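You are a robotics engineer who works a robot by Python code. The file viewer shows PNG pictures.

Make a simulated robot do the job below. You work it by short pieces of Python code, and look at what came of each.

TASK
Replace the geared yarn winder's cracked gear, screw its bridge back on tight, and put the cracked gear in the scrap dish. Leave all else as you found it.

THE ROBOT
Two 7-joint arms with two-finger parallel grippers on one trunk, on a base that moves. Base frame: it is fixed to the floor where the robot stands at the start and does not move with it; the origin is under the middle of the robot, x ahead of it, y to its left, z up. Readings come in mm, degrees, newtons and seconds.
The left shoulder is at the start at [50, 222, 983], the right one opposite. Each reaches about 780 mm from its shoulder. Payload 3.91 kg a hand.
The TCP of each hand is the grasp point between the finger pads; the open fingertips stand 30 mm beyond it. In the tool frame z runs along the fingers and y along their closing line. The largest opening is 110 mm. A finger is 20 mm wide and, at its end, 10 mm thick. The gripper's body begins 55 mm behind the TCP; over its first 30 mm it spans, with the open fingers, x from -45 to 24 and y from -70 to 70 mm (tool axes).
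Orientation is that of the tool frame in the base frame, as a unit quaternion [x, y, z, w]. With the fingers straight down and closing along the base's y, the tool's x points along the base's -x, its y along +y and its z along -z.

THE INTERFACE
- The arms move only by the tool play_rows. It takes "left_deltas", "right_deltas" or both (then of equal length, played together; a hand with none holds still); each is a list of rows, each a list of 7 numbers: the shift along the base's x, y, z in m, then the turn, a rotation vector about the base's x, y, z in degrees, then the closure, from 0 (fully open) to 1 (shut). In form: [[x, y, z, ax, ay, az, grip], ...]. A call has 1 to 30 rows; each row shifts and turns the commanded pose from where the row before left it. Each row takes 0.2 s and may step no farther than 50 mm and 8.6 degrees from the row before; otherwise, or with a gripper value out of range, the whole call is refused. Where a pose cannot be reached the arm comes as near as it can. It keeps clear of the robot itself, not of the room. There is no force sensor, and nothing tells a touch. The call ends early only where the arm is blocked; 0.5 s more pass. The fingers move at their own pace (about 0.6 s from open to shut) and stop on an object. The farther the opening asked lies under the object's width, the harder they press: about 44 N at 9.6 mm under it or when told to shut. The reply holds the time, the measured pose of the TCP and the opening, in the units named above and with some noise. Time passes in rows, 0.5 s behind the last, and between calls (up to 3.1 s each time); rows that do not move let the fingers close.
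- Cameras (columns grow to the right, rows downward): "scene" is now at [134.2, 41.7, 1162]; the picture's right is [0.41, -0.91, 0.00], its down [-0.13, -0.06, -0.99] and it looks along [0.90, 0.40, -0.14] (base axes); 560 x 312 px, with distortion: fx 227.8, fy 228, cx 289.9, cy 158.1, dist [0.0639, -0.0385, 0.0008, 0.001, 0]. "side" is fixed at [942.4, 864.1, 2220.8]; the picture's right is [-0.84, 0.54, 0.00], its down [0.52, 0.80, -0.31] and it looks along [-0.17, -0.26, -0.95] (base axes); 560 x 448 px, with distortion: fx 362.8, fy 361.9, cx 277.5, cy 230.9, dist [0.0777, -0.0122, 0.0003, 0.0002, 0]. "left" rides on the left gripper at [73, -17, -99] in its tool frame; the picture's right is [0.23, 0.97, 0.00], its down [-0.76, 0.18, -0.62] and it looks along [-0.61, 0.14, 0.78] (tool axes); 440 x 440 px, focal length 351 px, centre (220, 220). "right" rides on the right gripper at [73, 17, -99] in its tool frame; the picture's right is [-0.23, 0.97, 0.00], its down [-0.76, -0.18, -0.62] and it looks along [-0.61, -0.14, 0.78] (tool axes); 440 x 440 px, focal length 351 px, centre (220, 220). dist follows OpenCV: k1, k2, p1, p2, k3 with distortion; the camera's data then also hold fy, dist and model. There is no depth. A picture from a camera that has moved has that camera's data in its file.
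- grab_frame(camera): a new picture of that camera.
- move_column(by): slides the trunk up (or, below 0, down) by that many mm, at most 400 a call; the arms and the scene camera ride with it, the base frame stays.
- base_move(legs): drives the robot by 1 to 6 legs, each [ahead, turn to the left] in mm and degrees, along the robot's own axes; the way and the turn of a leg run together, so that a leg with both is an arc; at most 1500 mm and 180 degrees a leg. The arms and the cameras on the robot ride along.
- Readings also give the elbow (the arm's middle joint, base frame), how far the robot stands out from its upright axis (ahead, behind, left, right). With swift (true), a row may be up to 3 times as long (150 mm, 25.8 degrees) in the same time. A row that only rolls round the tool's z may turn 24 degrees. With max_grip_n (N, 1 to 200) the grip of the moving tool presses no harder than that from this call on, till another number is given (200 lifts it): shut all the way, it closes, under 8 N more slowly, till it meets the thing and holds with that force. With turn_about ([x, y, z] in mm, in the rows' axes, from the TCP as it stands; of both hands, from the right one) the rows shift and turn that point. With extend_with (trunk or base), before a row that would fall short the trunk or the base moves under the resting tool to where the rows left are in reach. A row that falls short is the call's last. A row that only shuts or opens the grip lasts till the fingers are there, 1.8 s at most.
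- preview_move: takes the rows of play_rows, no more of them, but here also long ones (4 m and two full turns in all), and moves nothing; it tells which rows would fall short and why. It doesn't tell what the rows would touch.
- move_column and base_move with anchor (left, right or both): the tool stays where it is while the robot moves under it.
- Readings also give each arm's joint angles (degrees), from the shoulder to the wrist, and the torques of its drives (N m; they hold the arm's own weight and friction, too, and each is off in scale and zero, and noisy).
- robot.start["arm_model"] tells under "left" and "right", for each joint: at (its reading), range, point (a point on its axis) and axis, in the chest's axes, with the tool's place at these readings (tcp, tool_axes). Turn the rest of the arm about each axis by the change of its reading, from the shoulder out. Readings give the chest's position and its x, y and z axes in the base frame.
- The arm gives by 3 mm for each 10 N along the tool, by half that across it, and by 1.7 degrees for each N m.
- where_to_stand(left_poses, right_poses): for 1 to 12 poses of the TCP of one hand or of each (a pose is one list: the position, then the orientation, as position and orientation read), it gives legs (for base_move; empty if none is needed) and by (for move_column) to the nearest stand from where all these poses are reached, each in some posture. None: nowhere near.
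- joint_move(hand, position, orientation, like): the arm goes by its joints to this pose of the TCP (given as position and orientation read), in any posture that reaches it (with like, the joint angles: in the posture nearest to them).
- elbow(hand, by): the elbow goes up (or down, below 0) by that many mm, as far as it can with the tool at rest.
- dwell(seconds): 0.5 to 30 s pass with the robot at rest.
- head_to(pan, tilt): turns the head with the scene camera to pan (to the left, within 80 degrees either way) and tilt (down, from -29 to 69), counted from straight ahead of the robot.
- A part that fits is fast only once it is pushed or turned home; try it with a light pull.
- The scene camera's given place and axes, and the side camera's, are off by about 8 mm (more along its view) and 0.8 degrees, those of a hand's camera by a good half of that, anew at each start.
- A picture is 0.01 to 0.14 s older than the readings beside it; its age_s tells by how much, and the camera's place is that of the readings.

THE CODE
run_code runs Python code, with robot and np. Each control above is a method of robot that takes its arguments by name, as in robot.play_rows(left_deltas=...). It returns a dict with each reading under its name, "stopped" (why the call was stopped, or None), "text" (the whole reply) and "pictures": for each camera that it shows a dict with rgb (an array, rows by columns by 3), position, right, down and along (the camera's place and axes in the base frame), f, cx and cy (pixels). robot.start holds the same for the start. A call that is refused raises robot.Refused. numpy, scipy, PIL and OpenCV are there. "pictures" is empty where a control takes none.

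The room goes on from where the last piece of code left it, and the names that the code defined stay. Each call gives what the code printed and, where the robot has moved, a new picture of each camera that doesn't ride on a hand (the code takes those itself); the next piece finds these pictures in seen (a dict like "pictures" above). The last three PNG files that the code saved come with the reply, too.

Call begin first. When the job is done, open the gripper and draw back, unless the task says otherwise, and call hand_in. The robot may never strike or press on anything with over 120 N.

Request:
begin()

```text
The code runs in /workdir/runs/start0.
t: 0.0
left_position: [338.0, 369.2, 1119.4]
left_orientation: [0.001, 1.0, 0.0, 0.0]
left_opening: 110.2
left_joint angles: [-3.5, 133.6, 28.8, 84.8, 134.8, -110.9, 16.5]
left_joint torques: [8.51, 5.37, 3.85, -4.29, -0.06, -0.02, -0.03]
left_elbow: [83.1, 431.4, 1194.3]
right_position: [338.9, 34.3, 1148.2]
right_orientation: [0.0, 1.0, 0.0, 0.0]
right_opening: 110.1
right_joint angles: [137.2, 0.6, -83.8, 61.1, -48.2, 115.2, -107.0]
right_joint torques: [14.19, 4.96, 2.97, -2.88, 0.1, 0.02, 0.08]
right_elbow: [251.1, -204.9, 1202.4]
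trunk travel left (down, up): [-225.0, 257.0]
robot x, y, heading: [-3.2, 1.4, -0.2]
stands out: [385.0, 293.0, 501.0, 293.0]
chest position: [-0.4, -0.4, 984.0]
chest axes: [[1.0, 0.0, 0.0], [0.0, 1.0, 0.0], [0.0, 0.0, 1.0]]
head pan, tilt: [23.9, 8.2]
at 0 s; pictures: scene, side
```

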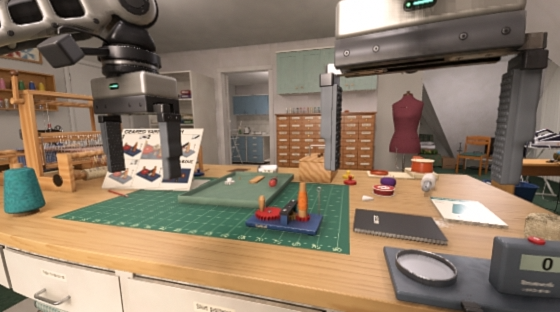

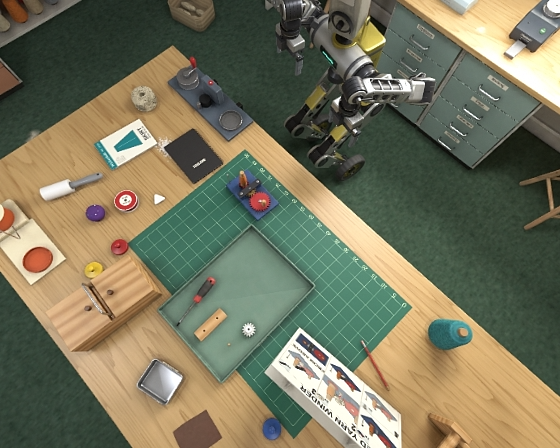

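```python
import cv2, json
from PIL import Image
print({k:v for k,v in robot.start.items() if k not in('pictures','text')})
def save(p,name,s=2):
    im=p['rgb'] if isinstance(p,dict) else p
    im=cv2.resize(np.asarray(im),None,fx=s,fy=s,interpolation=cv2.INTER_CUBIC)
    Image.fromarray(im).save(name+'.png')
def grab(c):
    r=robot.grab_frame(camera=c); return r['pictures'][c]
L=grab('left');R=grab('right');S=grab('side')
print({k:v for k,v in L.items() if k!='rgb'})
print({k:v for k,v in S.items() if k!='rgb'})
save(L,'L');save(R,'R');save(S,'S',3)
```

```text
{'stopped': None, 't': 0.0, 'left_position': [338.0, 369.2, 1119.4], 'left_orientation': [0.001, 1.0, 0.0, 0.0], 'left_opening': 110.2, 'left_joint angles': [-3.5, 133.6, 28.8, 84.8, 134.8, -110.9, 16.5], 'left_joint torques': [8.51, 5.37, 3.85, -4.29, -0.06, -0.02, -0.03], 'left_elbow': [83.1, 431.4, 1194.3], 'right_position': [338.9, 34.3, 1148.2], 'right_orientation': [0.0, 1.0, 0.0, 0.0], 'right_opening': 110.1, 'right_joint angles': [137.2, 0.6, -83.8, 61.1, -48.2, 115.2, -107.0], 'right_joint torques': [14.19, 4.96, 2.97, -2.88, 0.1, 0.02, 0.08], 'right_elbow': [251.1, -204.9, 1202.4], 'trunk travel left (down, up)': [-225.0, 257.0], 'robot x, y, heading': [-3.2, 1.4, -0.2], 'stands out': [385.0, 293.0, 501.0, 293.0], 'chest position': [-0.4, -0.4, 984.0], 'chest axes': [[1.0, 0.0, 0.0], [0.0, 1.0, 0.0], [0.0, 0.0, 1.0]], 'head pan, tilt': [23.9, 8.2], 'arm_model': {'left': {'at': [-3.48, 133.58, 28.83, 84.8, 134.81, -110.86, 16.52], 'range': [[-66.0, 170.0], [-23.0, 147.0], [-147.0, 147.0], [2.0, 144.0], [-164.0, 164.0], [-115.0, 115.0], [-172.0, 172.0]], 'point': [[50.0, 157.8, 0.0], [50.0, 222.2, 0.0], [53.7, 286.9, 61.4], [80.4, 431.2, 210.7], [162.2, 421.7, 256.7], [337.6, 369.8, 326.5], [337.6, 369.8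, 271.5]], 'axis': [[0.0, -1.0, 0.0], [0.9982, 0.0, -0.0608], [-0.0419, -0.7244, -0.6881], [0.4427, 0.604, -0.6628], [-0.8958, 0.2654, -0.3565], [-0.284, -0.9588, -0.0002], [-0.0004, -0.0001, 1.0]], 'slides': [False, False, False, False, False, False, False], 'tcp': [337.7, 369.8, 136.5], 'tool_axes': [[-1.0, -0.0004, -0.0004], [-0.0004, 1.0, 0.0001], [0.0004, 0.0001, -1.0]]}, 'right': {'at': [137.21, 0.6, -83.82, 61.12, -48.19, 115.16, -107.03], 'range': [[-66.0, 170.0], [-23.0, 147.0], [-147.0, 147.0], [2.0, 144.0], [-164.0, 164.0], [-115.0, 115.0], [-172.0, 172.0]], 'point': [[50.0, -157.8, 0.0], [50.0, -222.2, 0.0], [110.7, -223.2, 65.5], [250.7, -205.5, 220.0], [287.8, -135.5, 271.2], [339.7, 34.0, 354.5], [339.7, 34.0, 299.5]], 'axis': [[0.0, -1.0, 0.0], [0.7338, 0.0, -0.6794], [0.6793, -0.0104, 0.7338], [-0.7303, -0.1077, 0.6746], [0.2651, 0.8654, 0.4251], [-0.9561, 0.2929, 0.0], [0.0, 0.0, -1.0]], 'slides': [False, False, False, False, False, False, False], 'tcp': [339.7, 34.0, 164.5], 'tool_axes': [[-1.0, 0.0, 0.0], [0.0, 1.0, 0.0], [0.0, 0.0, -1.0]]}}}
{'position': array([ 262.3,  353.2, 1218.1]), 'right': array([-0.2266,  0.974 , -0.0011]), 'down': array([0.7607, 0.1776, 0.6243]), 'along': array([ 0.6082,  0.1406, -0.7812]), 'f': 350.8, 'cx': 220.0, 'cy': 220.0, 'age_s': 0.045}
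{'position': array([ 942.4,  864.1, 2220.8]), 'right': array([-0.8397,  0.543 ,  0.    ]), 'down': array([ 0.5154,  0.7971, -0.3146]), 'along': array([-0.1708, -0.2642, -0.9492]), 'f': 362.8, 'cx': 277.5, 'cy': 230.9, 'fy': 361.9, 'dist': array([ 0.0777, -0.0122,  0.0003,  0.0002,  0.    ]), 'model': 'radial', 'age_s': 0.043}
at 0 s; pictures: L.png, R.png, S.png
```

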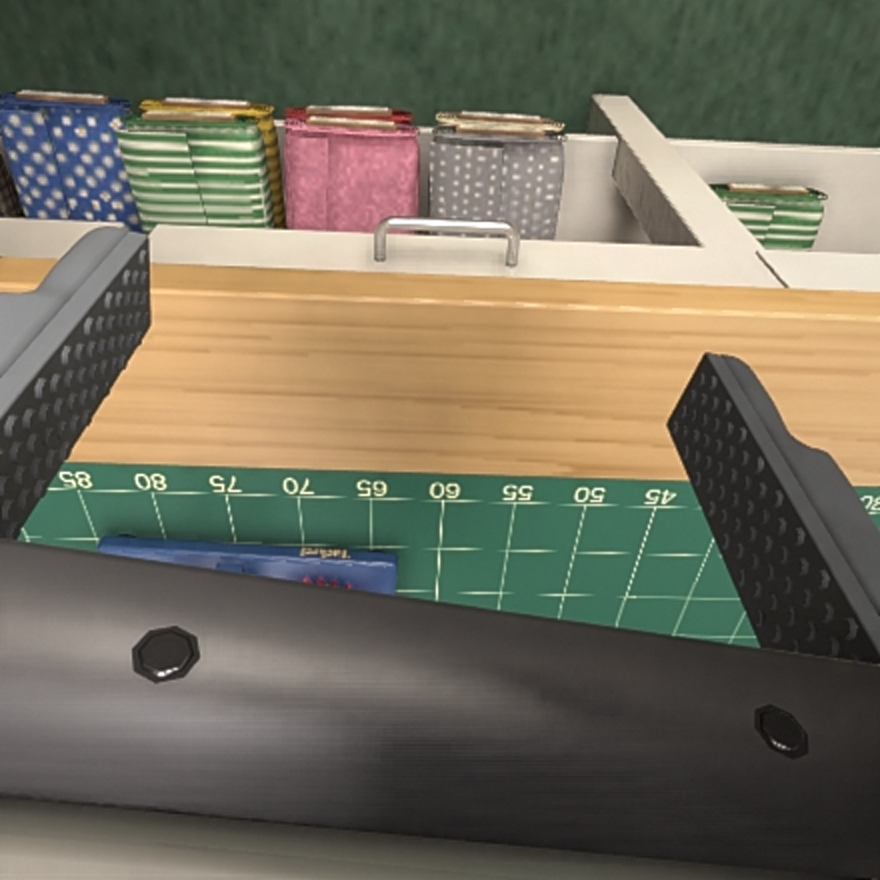

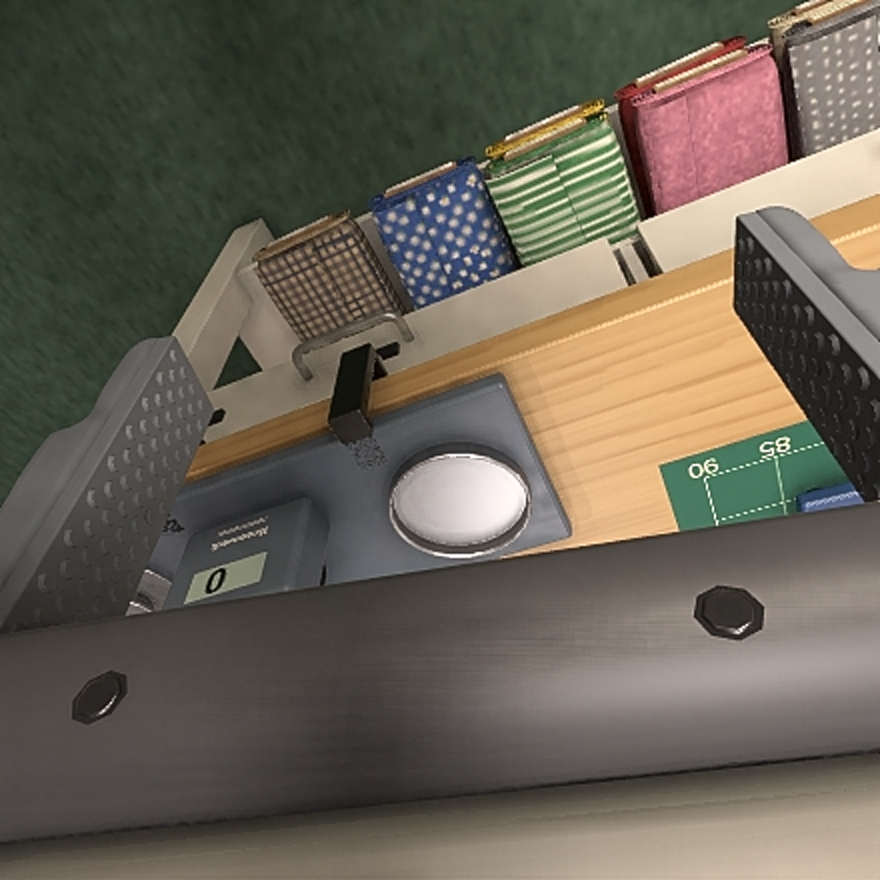

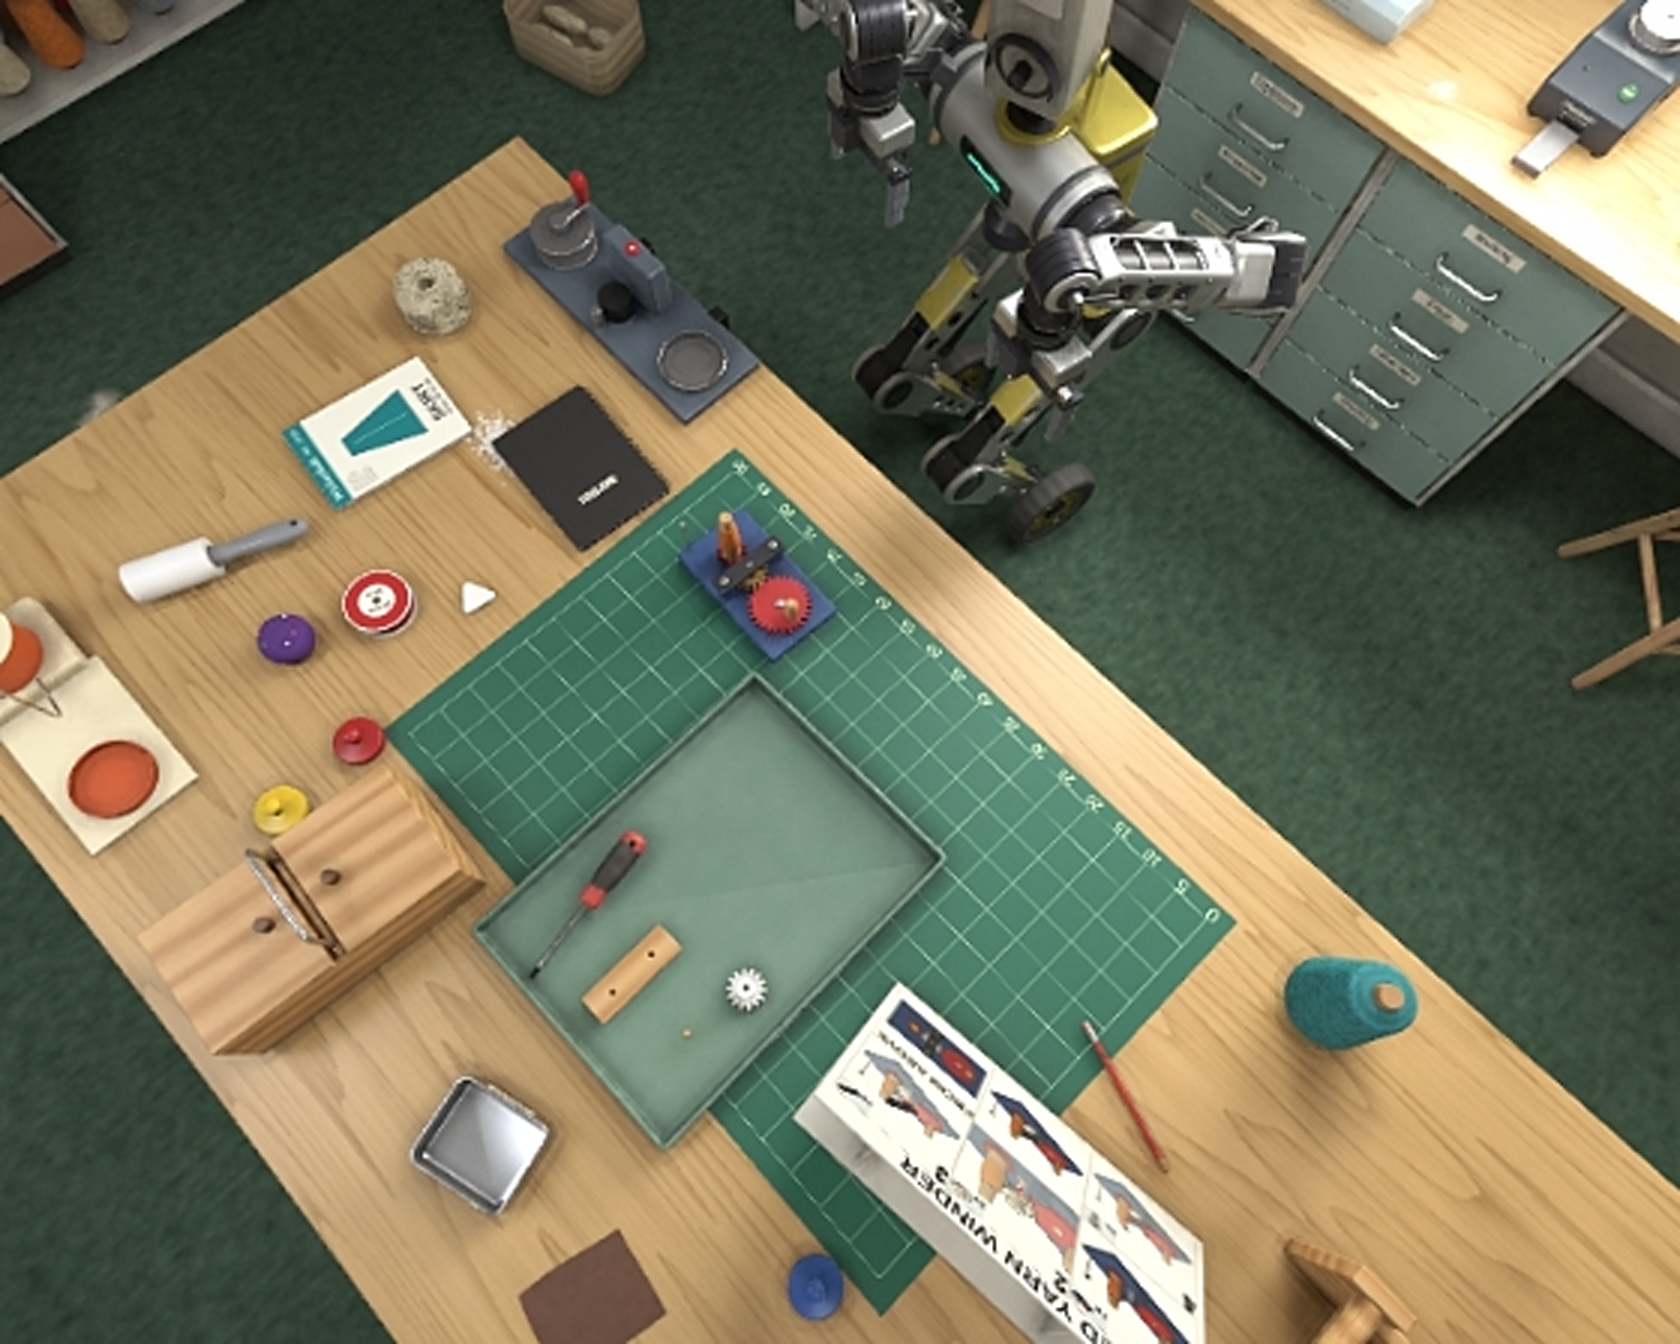

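```python
from scipy.spatial.transform import Rotation as Rot
np.set_printoptions(precision=2,suppress=True,linewidth=150)
def ray(p,u,v):
    f=p['f'];fy=p.get('fy',f)
    if 'dist' in p and p['dist'] is not None:
        K=np.array([[f,0,p['cx']],[0,fy,p['cy']],[0,0,1.]])
        x,y=cv2.undistortPoints(np.array([[[u,v]]],float),K,np.array(p['dist'],float))[0,0]
    else: x,y=(u-p['cx'])/f,(v-p['cy'])/fy
    d=x*np.array(p['right'])+y*np.array(p['down'])+np.array(p['along'])
    return np.array(p['position'],float),d/np.linalg.norm(d)
def onz(p,u,v,z):
    o,d=ray(p,u,v);return o+d*(z-o[2])/d[2]
def tri(*obs):
    A=np.zeros((3,3));b=np.zeros(3);rs=[ray(*o) for o in obs]
    for o,d in rs:
        M=np.eye(3)-np.outer(d,d);A+=M;b+=M@o
    X=np.linalg.solve(A,b)
    return X,np.array([np.linalg.norm(np.cross(X-o,d)) for o,d in rs])
def proj(p,X):
    X=np.asarray(X,float)-np.array(p['position'])
    x,y,z=X@np.array(p['right']),X@np.array(p['down']),X@np.array(p['along'])
    x=x/z;y=y/z
    if 'dist' in p and p['dist'] is not None:
        k1,k2,p1,p2,k3=p['dist'];r2=x*x+y*y;k=1+k1*r2+k2*r2**2+k3*r2**3
        x,y=x*k+2*p1*x*y+p2*(r2+2*x*x),y*k+p1*(r2+2*y*y)+2*p2*x*y
    return np.stack([p['f']*x+p['cx'],p.get('fy',p['f'])*y+p['cy']],-1)
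C=grab('scene');save(C,'C',3)
print(tri((S,735/3,449/3),(C,349,254)))
print(tri((S,1236/3,920/3),(C,53,217)))
print(tri((S,727/3,520/3),(C,302,184)))
print(tri((S,746/3,988/3),(C,229,180)))
```

```text
(array([620.51, 115.15, 880.28]), array([0.31, 0.31]))
(array([458.78, 991.82, 882.76]), array([6.64, 6.64]))
(array([ 710.26,  261.6 , 1000.61]), array([1.15, 1.15]))
(array([989.6 , 743.98, 902.51]), array([4.3, 4.3]))
at 0 s; pictures: C.png
```

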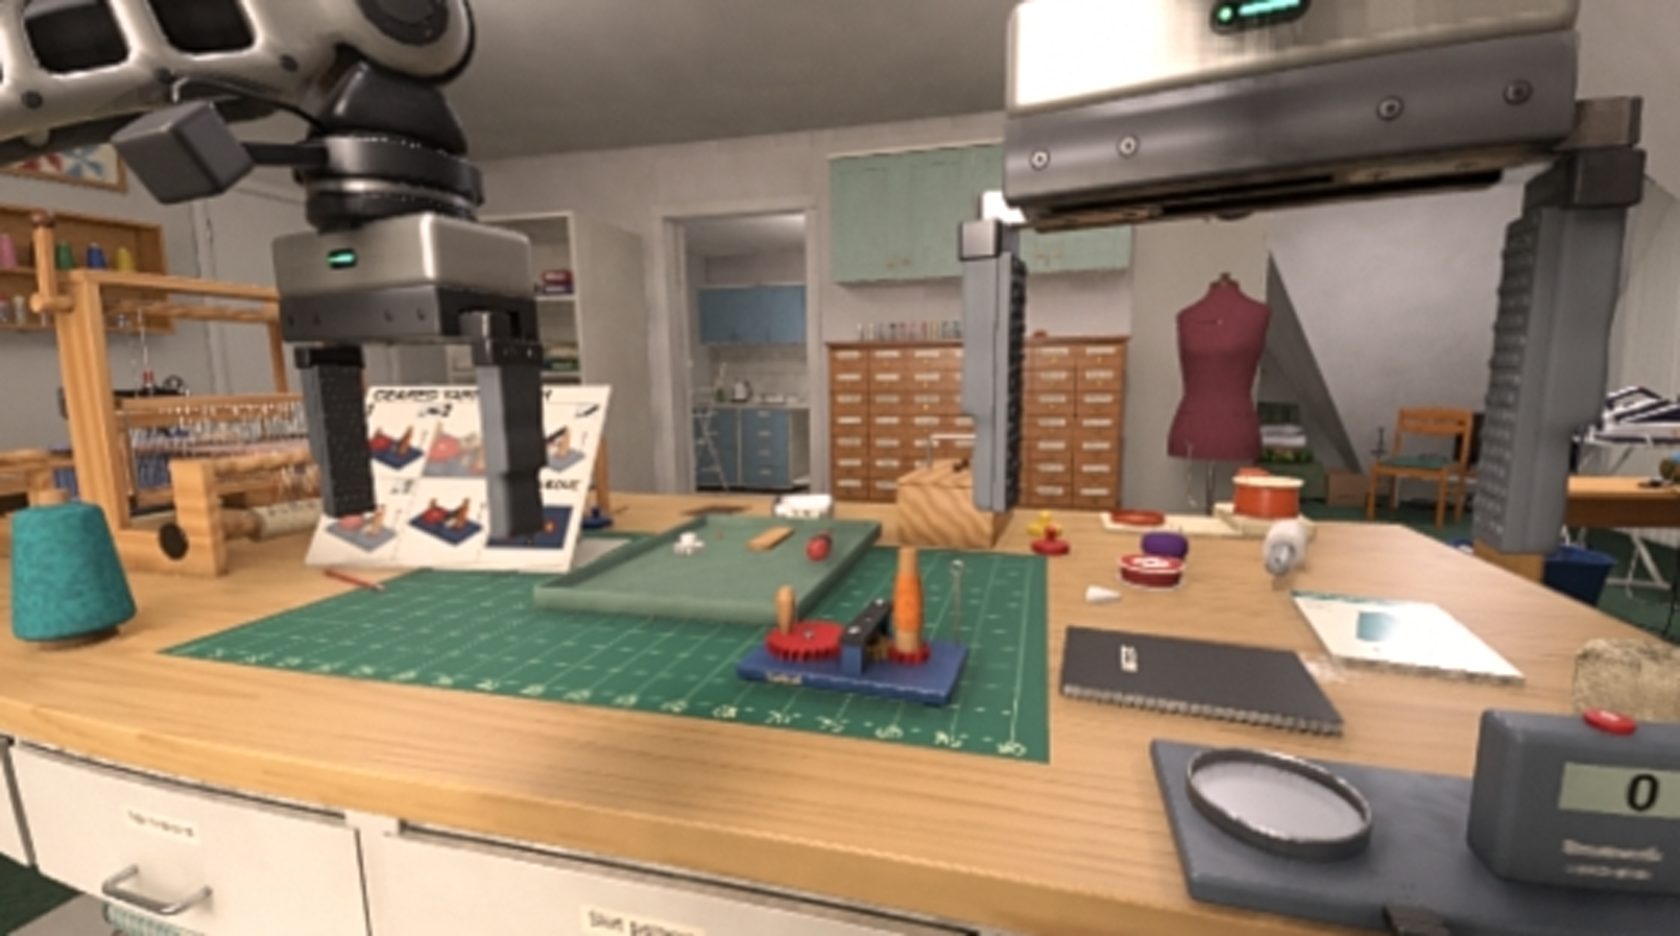

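```python
pts=dict(t_corner=(520,138,880),t_edge=(1680,1312,880),t_edge2=(1236,893,880),far_edge=(0,820,880),far2=(397,1344,880),
 w1=(745,511,895),w2=(834,607,895),w3=(772,657,895),w4=(680,557,895),scr1=(773,544,925),scr2=(727,582,925),
 tray1=(757,677,905),tray2=(946,856,905),tray3=(667,1146,905),tray4=(475,930,905),
 sd_h=(635,835,895),sd_t=(533,977,895),blk1=(651,954,895),blk2=(612,992,895),gear=(746,988,895),bit=(687,1033,885),dish=(481,1145,890),
 card1=(898,985,880),card2=(1200,1240,880),box=(485,880,950),cone=(1350,1003,900))
for k,(u,v,z) in pts.items(): print(k,onz(S,u/3,v/3,z))
```

```text
t_corner [ 616.56 -514.34  880.  ]
t_edge [ 329.75 1542.06  880.  ]
t_edge2 [430.51 970.23 880.  ]
far_edge [1630.68   82.29  880.  ]
far2 [1478.66  849.54  880.  ]
w1 [662.21 212.32 895.  ]
w2 [637.44 396.03 895.  ]
w3 [743.18 411.4  895.  ]
w4 [770.91 223.81 895.  ]
scr1 [662.92 288.04 925.  ]
scr2 [741.78 301.9  925.  ]
tray1 [775.22 427.6  905.  ]
tray2 [703.62 747.66 905.  ]
tray3 [1146.28  842.58  905.  ]
tray4 [1218.24  516.98  905.  ]
sd_h [1007.04  518.28  895.  ]
sd_t [1188.51  599.67  895.  ]
blk1 [1060.88  652.37  895.  ]
blk2 [1119.99  664.98  895.  ]
gear [987.06 746.61 895.  ]
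bit [1070.76  751.13  885.  ]
dish [1319.75  727.45  890.  ]
card1 [834.59 840.21 880.  ]
card2 [ 706.84 1235.78  880.  ]
box [1173.95  484.29  950.  ]
cone [ 411. 1133.  900.]
at 0 s; pictures: none, as the robot has not moved
```

```python
def show(r,keys=('t','stopped','left_position','left_orientation','left_opening','right_position','right_orientation','right_opening','robot x, y, heading','chest position','stands out')):
    global ST
    ST=r
    print({k:r[k] for k in keys if k in r})
r=robot.move_column(by=200);show(r)
ims=[]
for pan,tilt in[(75,25),(-75,25),(25,30),(-25,30)]:
    robot.head_to(pan=pan,tilt=tilt);ims.append(grab('scene')['rgb'])
save(np.vstack([np.hstack(ims[:2]),np.hstack(ims[2:])]),'C',1.6)
print(r['text'])
```

```text
{'t': 2.9, 'stopped': None, 'left_position': [337.5, 369.5, 1318.9], 'left_orientation': [0.001, 1.0, 0.0, 0.0], 'left_opening': 110.2, 'right_position': [340.4, 33.3, 1347.6], 'right_orientation': [0.0, 1.0, 0.0, 0.0], 'right_opening': 110.1, 'robot x, y, heading': [-3.2, 1.4, -0.2], 'chest position': [-0.3, -0.6, 1180.4], 'stands out': [385.0, 293.0, 501.0, 293.0]}
t: 2.9
left_position: [337.5, 369.5, 1318.9]
left_orientation: [0.001, 1.0, 0.0, 0.0]
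left_opening: 110.2
left_joint angles: [-3.4, 133.8, 28.7, 84.6, 134.9, -110.9, 16.4]
left_joint torques: [7.88, 5.75, 4.12, -4.58, 0.03, -0.08, -0.07]
left_elbow: [82.2, 431.3, 1394.5]
right_position: [340.4, 33.3, 1347.6]
right_orientation: [0.0, 1.0, 0.0, 0.0]
right_opening: 110.1
right_joint angles: [137.3, 0.5, -83.7, 60.8, -48.2, 115.4, -107.1]
right_joint torques: [14.85, 4.53, 3.24, -2.78, 0.13, 0.02, 0.11]
right_elbow: [251.8, -205.5, 1402.4]
trunk travel left (down, up): [-425.0, 57.0]
robot x, y, heading: [-3.2, 1.4, -0.2]
stands out: [385.0, 293.0, 501.0, 293.0]
chest position: [-0.3, -0.6, 1180.4]
chest axes: [[1.0, 0.0, -0.0001], [0.0, 1.0, -0.0001], [0.0001, 0.0001, 1.0]]
head pan, tilt: [23.9, 8.2]
at 11 s; pictures: scene, side, C.png
```

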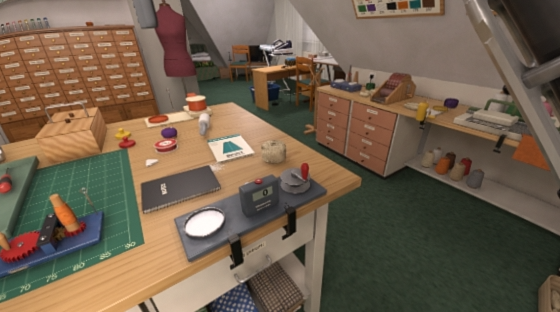

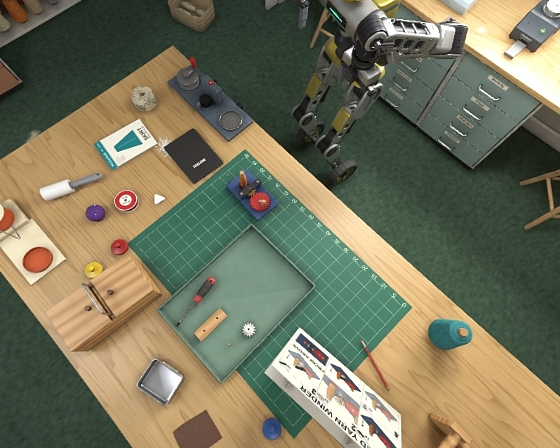

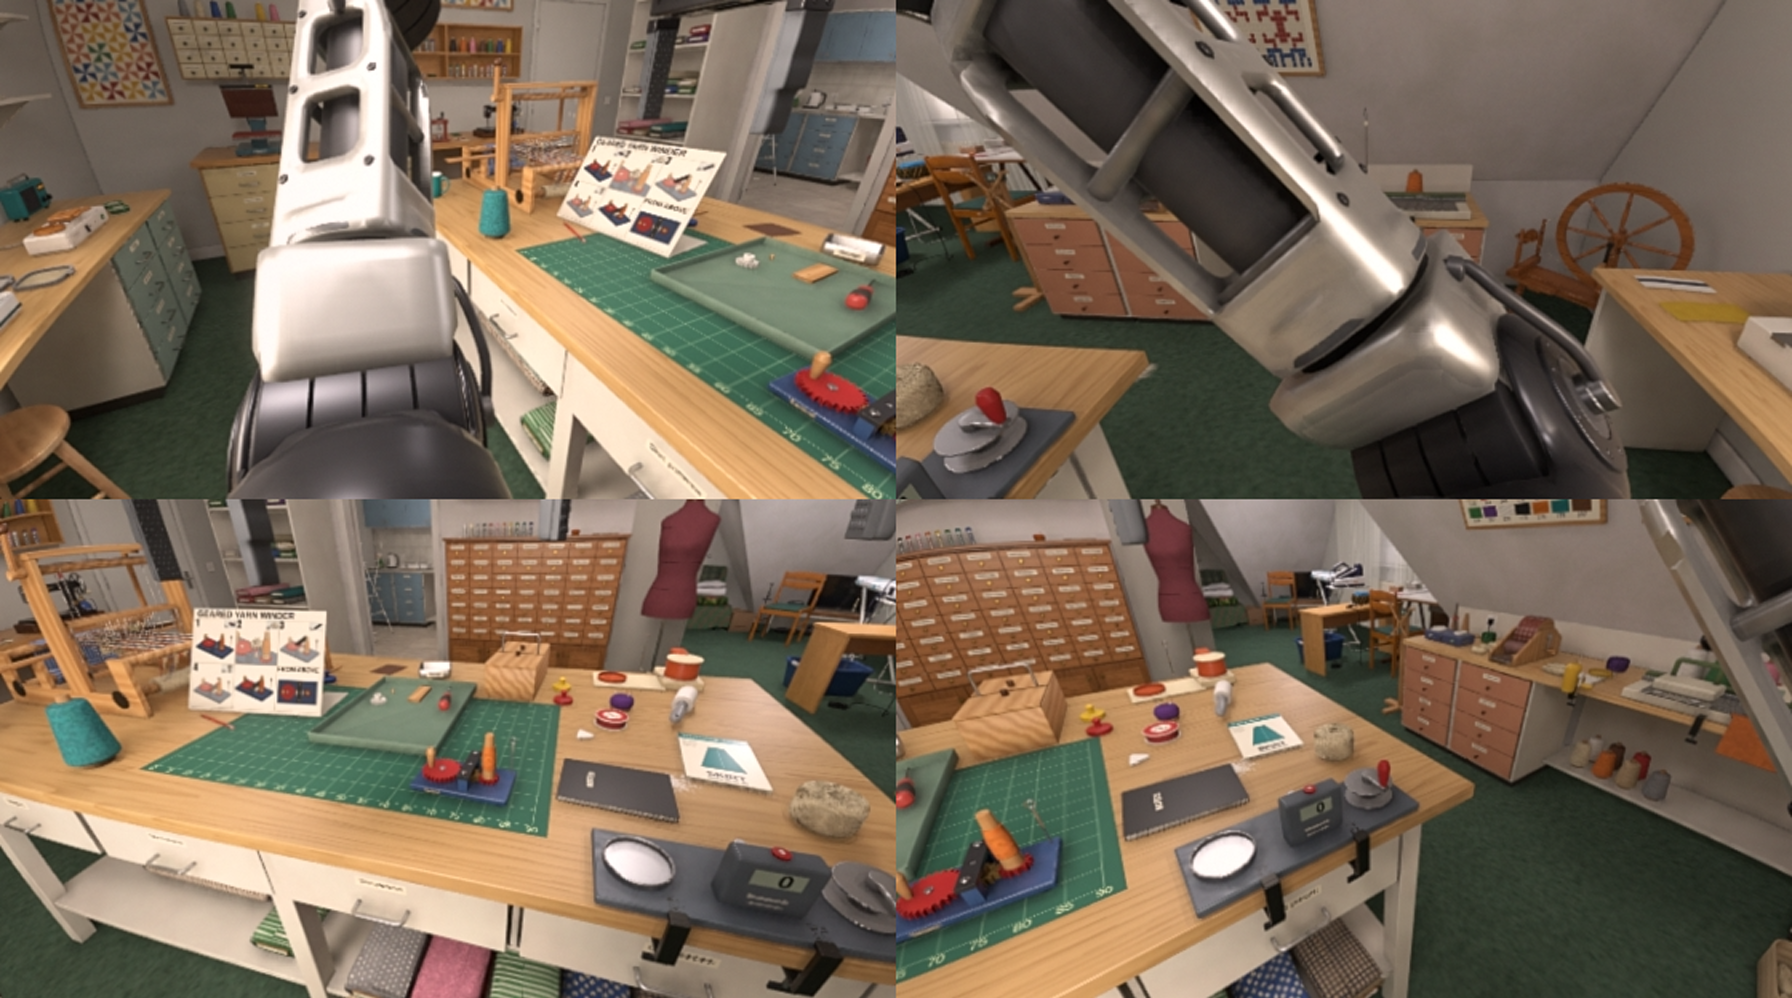

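```python
def Rdown(yaw=0,pitch=0,roll=0):
    # fingers down, leaned by pitch towards heading yaw, rolled about own z
    return Rot.from_euler('z',yaw,degrees=True)*Rot.from_euler('y',-pitch,degrees=True)*Rot.from_quat([0,1,0,0])*Rot.from_euler('z',roll,degrees=True)
def pose(p,R): return [float(x) for x in p]+[float(x) for x in R.as_quat()]
for name,p in dict(w=(702,295,950),whigh=(702,295,1100),sd=(1045,535,915),gear=(987,747,915),blk=(1090,658,930),dish=(1320,727,960)).items():
    for pit in (0,30,50):
        for h in ('left','right'):
            try:
                r=robot.where_to_stand(**{h+'_poses':[pose(p,Rdown(8,pit))]})
                print(name,pit,h,r['text'].replace('\n',' | '))
            except Exception as e: print(name,pit,h,e)
```

```text
w 0 left legs: [[225.0, 0.0]] | by: 0.0
w 0 right legs: [[0.0, 56.3], [270.4, 0.0], [0.0, -26.3]] | by: 0.0
w 30 left legs: [[150.0, 0.0]] | by: 0.0
w 30 right legs: [[0.0, 63.4], [335.4, 0.0], [0.0, -63.4]] | by: 0.0
w 50 left legs: [[75.0, 0.0]] | by: 0.0
w 50 right legs: [[0.0, 56.3], [270.4, 0.0], [0.0, -56.3]] | by: 0.0
whigh 0 left legs: [[225.0, 0.0]] | by: 0.0
whigh 0 right legs: [[0.0, 56.3], [270.4, 0.0], [0.0, -26.3]] | by: 0.0
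whigh 30 left legs: [[150.0, 0.0]] | by: 0.0
whigh 30 right legs: [[0.0, 63.4], [335.4, 0.0], [0.0, -63.4]] | by: 0.0
whigh 50 left legs: [[75.0, 0.0]] | by: 0.0
whigh 50 right legs: [[0.0, 56.3], [270.4, 0.0], [0.0, -56.3]] | by: 0.0
sd 0 left legs: None | by: None
sd 0 right legs: None | by: None
sd 30 left legs: None | by: None
sd 30 right legs: None | by: None
sd 50 left legs: [[0.0, 68.2], [403.9, 0.0], [0.0, -128.2]] | by: -100.0
sd 50 right legs: [[0.0, 74.1], [546.0, 0.0], [0.0, -14.1]] | by: -100.0
gear 0 left legs: None | by: None
gear 0 right legs: None | by: None
gear 30 left legs: [[0.0, 76.0], [618.5, 0.0], [0.0, -136.0]] | by: -100.0
gear 30 right legs: [[0.0, 76.0], [618.5, 0.0], [0.0, 14.0]] | by: -100.0
gear 50 left legs: [[0.0, 76.0], [618.5, 0.0], [0.0, -136.0]] | by: -100.0
gear 50 right legs: [[0.0, 76.0], [618.5, 0.0], [0.0, 14.0]] | by: -100.0
blk 0 left legs: None | by: None
blk 0 right legs: None | by: None
blk 30 left legs: None | by: None
blk 30 right legs: None | by: None
blk 50 left legs: None | by: None
blk 50 right legs: None | by: None
dish 0 left legs: None | by: None
dish 0 right legs: None | by: None
dish 30 left legs: None | by: None
dish 30 right legs: None | by: None
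dish 50 left legs: None | by: None
dish 50 right legs: None | by: None
at 11 s; pictures: scene, side
```

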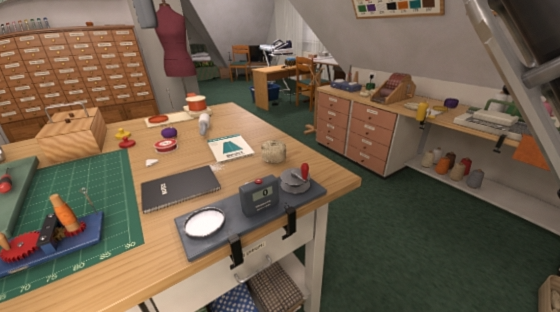

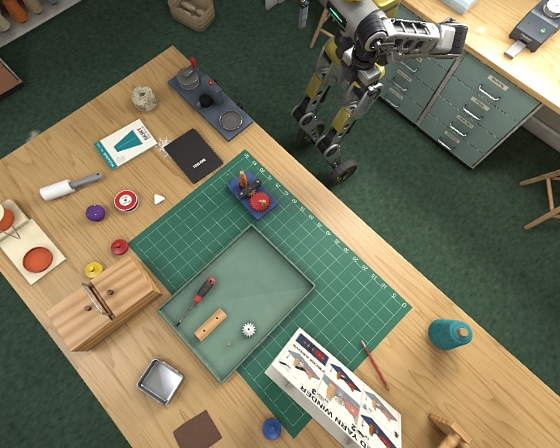

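```python
TH=np.radians(7.9);nv=np.array([np.cos(TH),np.sin(TH),0]);tv=np.array([-np.sin(TH),np.cos(TH),0])
def nt(p): return np.array([p[0]*nv[0]+p[1]*nv[1],p[0]*tv[0]+p[1]*tv[1]]+list(p[2:]))
def xy(n,t,z=0): return n*nv+t*tv+np.array([0,0,z])
for k,(u,v,z) in dict(cab1=(1417,505,0),cab2=(1252,378,0),bench1=(1195,5,900),bench2=(1680,340,900),stool=(1563,552,0),stool2=(1578,686,0),stoolR=(935,140,0),basket=(600,92,0),wheelL=(1045,530,0),wheelR=(880,405,0)).items():
    print(k,nt(onz(S,u/3,v/3,z)))
def drive(x,y,h,back=False):
    X,Y,H=ST['robot x, y, heading']
    d=np.hypot(x-X,y-Y);a=np.degrees(np.arctan2(y-Y,x-X))
    w=lambda a:(a+180)%360-180
    if back: a=w(a+180);d=-d
    legs=[[0,w(a-H)],[d,0],[0,w(h-a)]] if abs(d)>5 else [[0,w(h-H)]]
    legs=[[float(p),float(q)] for p,q in legs if abs(p)>1 or abs(q)>0.2]
    r=robot.base_move(legs=legs);show(r);return r
p=xy(205,260);drive(p[0],p[1],8)
robot.head_to(pan=0,tilt=35)
```

```text
cab1 [-702.43  684.81    0.  ]
cab2 [-676.95  221.1     0.  ]
bench1 [-395.41  -91.08  900.  ]
bench2 [-440.21  764.81  900.  ]
stool [-841.79  961.38    0.  ]
stool2 [-616.18 1173.84    0.  ]
stoolR [-588.83 -779.34    0.  ]
basket [  -38.03 -1447.56     0.  ]
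wheelL [-43.4  188.59   0.  ]
wheelR [  22.16 -297.34    0.  ]
{'t': 18.1, 'stopped': None, 'left_position': [462.5, 690.2, 1319.4], 'left_orientation': [-0.068, 0.998, 0.0, -0.001], 'left_opening': 110.2, 'right_position': [510.5, 357.7, 1348.1], 'right_orientation': [-0.068, 0.998, -0.001, 0.0], 'right_opening': 110.1, 'robot x, y, heading': [176.3, 281.3, 7.6], 'chest position': [178.4, 278.5, 1180.9], 'stands out': [385.0, 293.0, 500.0, 293.0]}
at 19 s; pictures: scene, side
```

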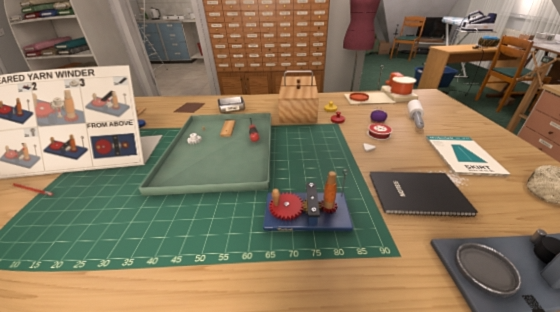

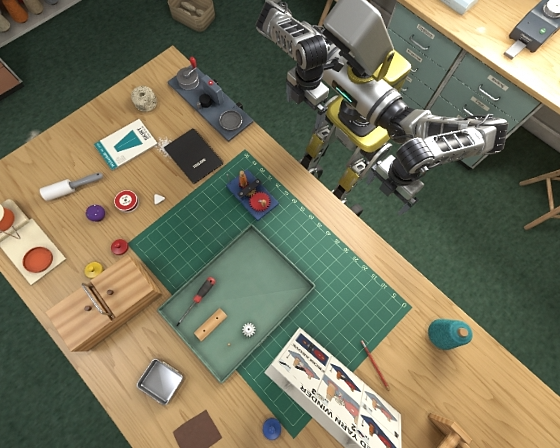

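```python
GR={'left':0.,'right':0.}
def cur(h): return np.array(ST[h+'_position'],float),Rot.from_quat(ST[h+'_orientation'])
def upd(r):
    global ST
    if 'left_position' in r: ST=r
    if r.get('stopped'): print('STOPPED:',r['stopped'])
    return r
def rows_to(p0,R0,p1,R1,g,step=40,ang=8):
    d=np.array(p1,float)-p0;rv=(R1*R0.inv()).as_rotvec(degrees=True)
    n=max(1,int(np.ceil(np.linalg.norm(d)/step)),int(np.ceil(np.linalg.norm(rv)/ang)))
    return [[*map(float,d/n/1000),*map(float,rv/n),float(g)] for _ in range(n)]
def play(h,rows,**kw):
    r=None
    for i in range(0,len(rows),30):
        r=upd(robot.play_rows(**{h+'_deltas':rows[i:i+30]},**kw))
        if r.get('stopped'): break
    GR[h]=rows[-1][6]
    return r
def rep(h):
    p,R=cur(h);print(h,'p',p,'nt',nt(p),'z',R.as_matrix()[:,2],'y',R.as_matrix()[:,1],'open',ST[h+'_opening'],'q',ST[h+'_joint angles'])
def goto(h,p=None,R=None,g=None,step=40,ang=8,quiet=False,**kw):
    p0,R0=cur(h)
    p=p0 if p is None else np.array(p,float);R=R0 if R is None else R;g=GR[h] if g is None else g
    r=play(h,rows_to(p0,R0,p,R,g,step,ang),**kw)
    p1,R1=cur(h)
    if not quiet: rep(h);print('   err',p1-p,(R1*R.inv()).as_rotvec(degrees=True))
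    return r
def prev(h,p,R):
    p0,R0=cur(h);r=robot.preview_move(**{h+'_deltas':rows_to(p0,R0,p,R,GR[h],150,25)});print(r['text'])
def jm(h,p,R,like=None):
    kw={} if like is None else dict(like=[float(x) for x in like])
    r=upd(robot.joint_move(hand=h,position=[float(x) for x in p],orientation=[float(x) for x in R.as_quat()],**kw));rep(h);return r
CAMP={'left':np.array([73,-17,-99.]),'right':np.array([73,17,-99.])}
def lookpose(h,target,R,dist,v=140):
    # TCP position such that target is seen at column 220,row v at given distance
    s=1 if h=='left' else -1
    al=np.array([-0.608,0.1406*s,0.7812]);dn=np.array([-0.7607,0.1776*s,-0.6243])
    d=al+dn*(v-220)/351;d/=np.linalg.norm(d)
    return np.array(target,float)-R.apply(CAMP[h]+d*dist)
Rl=Rdown(28,45)
p=lookpose('left',(800,1045,1000),Rl,400);print(p);prev('left',p,Rl)
```

```text
[ 587.02  906.78 1116.44]
every row is in reach
at 19 s; pictures: scene, side
```

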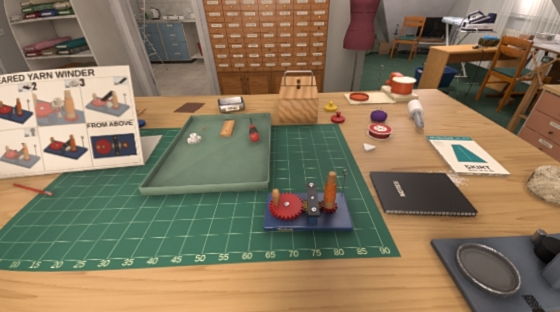

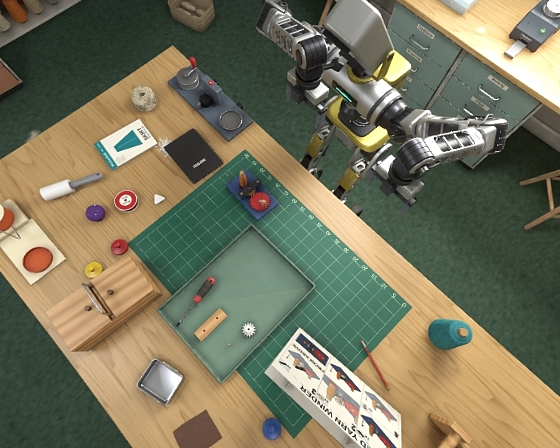

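```python
goto('left',p,Rl)
L=grab('left');save(L['rgb'][::-1,::-1],'L',3)
```

```text
left p [ 586.1  905.  1117.1] nt [ 704.92  815.85 1117.1 ] z [ 0.63  0.33 -0.71] y [-0.47  0.88 -0.  ] open 110.2 q [-4.9, 99.2, 8.7, 91.7, 78.9, -52.5, 29.7]
   err [-0.92 -1.78  0.66] [-0.12 -0.12 -0.12]
at 22 s; pictures: scene, side, L.png
```

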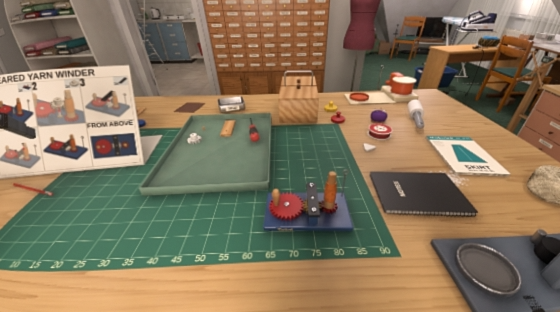

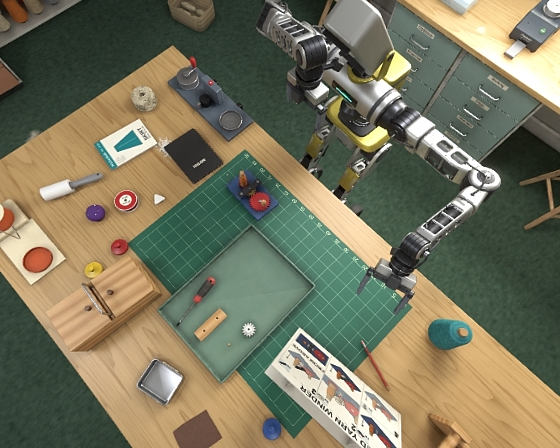

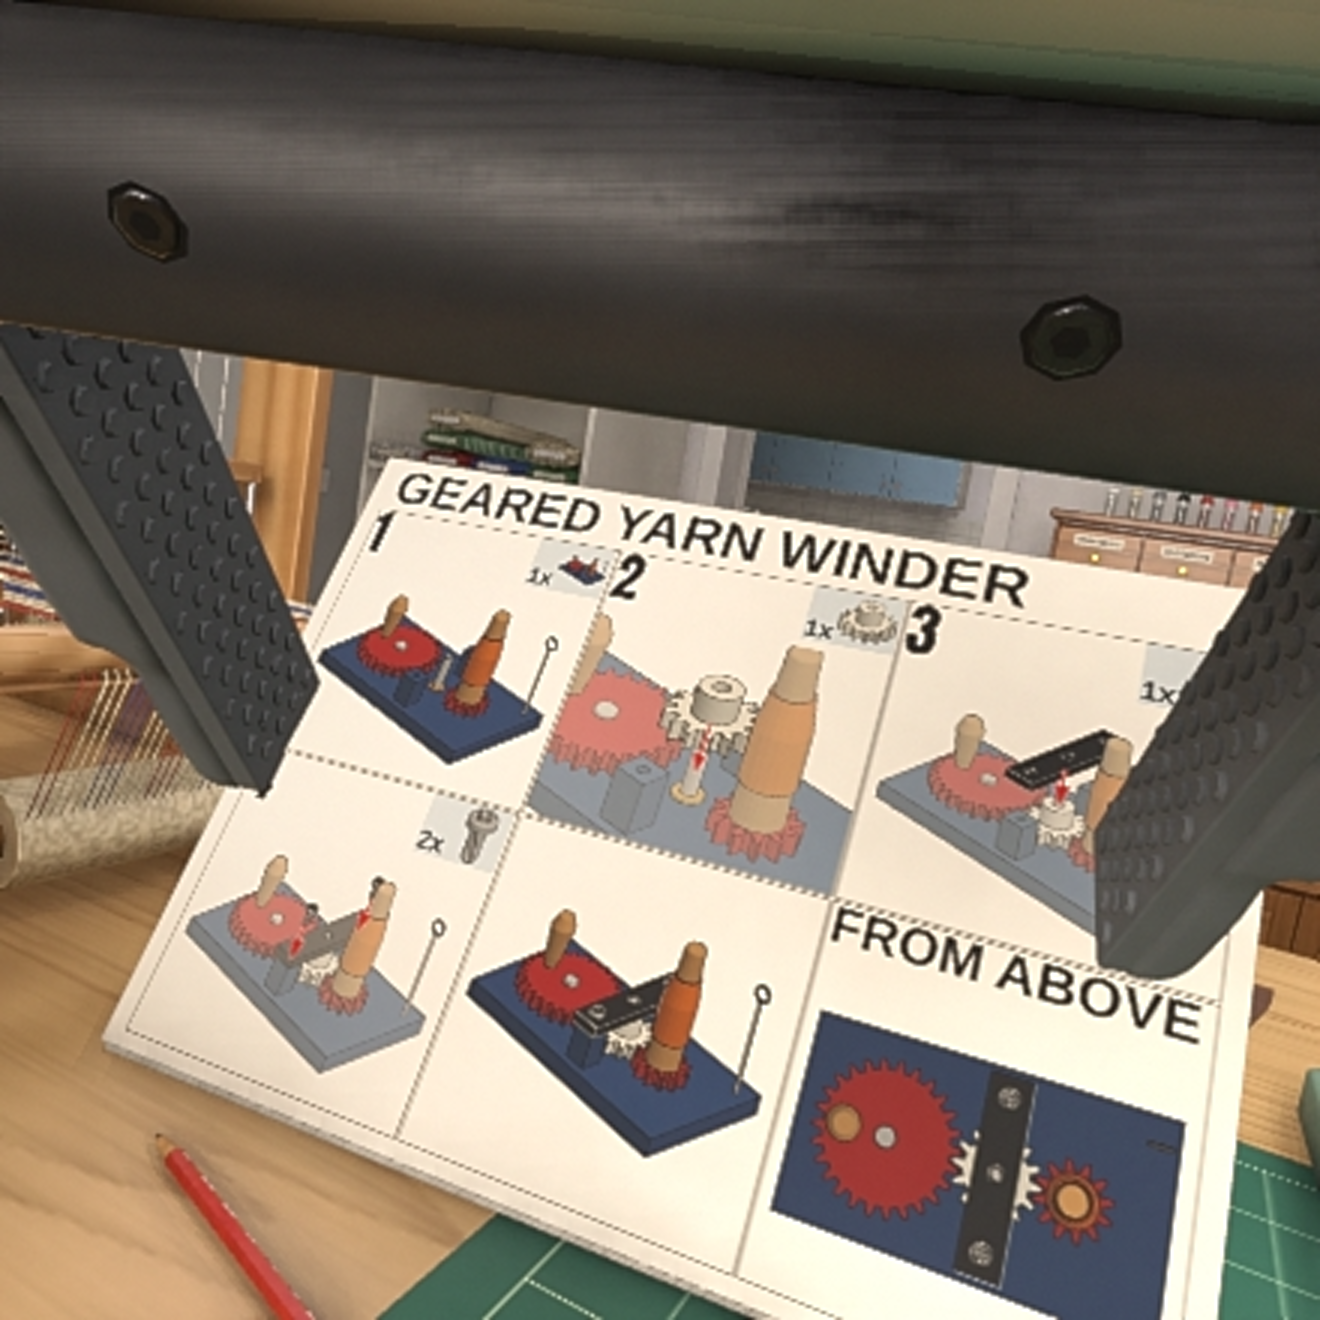

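```python
Rl2=Rdown(15,40)
p=lookpose('left',(785,1075,985),Rl2,240,v=160);print(p);prev('left',p,Rl2)
```

```text
[ 688.73 1039.8  1044.32]
left hand would fall short: row 2 (row 2: joint 1, 5 at its end (1 is at the shoulder); short by 49.0 mm and 4.0 degrees; no clear posture reaches the last pose from here; it does with the base 200.0 mm ahead and 0.0 to the left; with extend_with the robot looks for a place from which the rows are in reach)
at 22 s; pictures: scene, side
```

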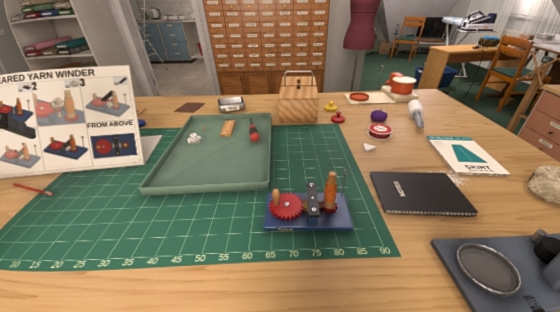

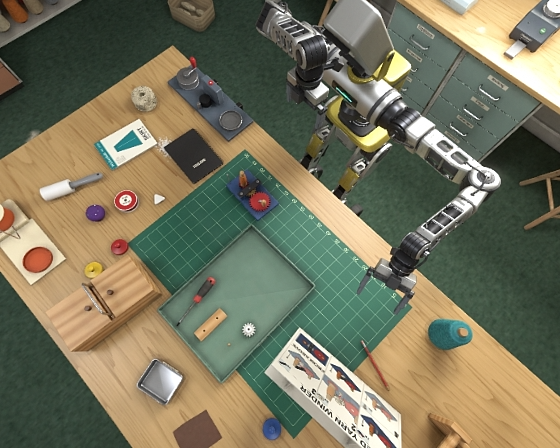

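```python
Rl2=Rdown(38,45)
p=lookpose('left',(785,1075,985),Rl2,270,v=160);print(p)
goto('left',p,Rl2)
L=grab('left');save(L['rgb'][::-1,::-1],'L',3)
goto('left',(560,700,1150),Rdown(8,10))
Rw=Rdown(8,0)
p=lookpose('left',(702,300,920),Rw,260,v=120);print(p);prev('left',p,Rw)
```

```text
[ 685.86  981.88 1043.77]
left p [ 685.2  981.8 1043.8] nt [ 813.64  878.31 1043.8 ] z [ 0.56  0.43 -0.71] y [-0.61  0.79  0.  ] open 110.2 q [-63.1, 125.5, 30.6, 49.9, 109.6, -30.8, 23.3]
   err [-0.66 -0.08  0.03] [ 0.11  0.04 -0.18]
left p [ 562.8  699.3 1149.7] nt [ 653.57  615.31 1149.7 ] z [ 0.17  0.03 -0.99] y [-0.15  0.99  0.  ] open 110.2 q [-21.5, 125.1, 27.2, 98.5, 118.0, -77.7, 23.7]
   err [ 2.8 -0.7 -0.3] [0.18 0.12 0.42]
[ 678.16  291.09 1060.83]
left hand would fall short: row 2, 3 (row 2: joint 1, 2 at its end (1 is at the shoulder); short by 43.0 mm and 1.0 degrees; another posture of the arm reaches the last pose; with extend_with the robot looks for a place from which the rows are in reach)
at 25 s; pictures: scene, side, L.png
```

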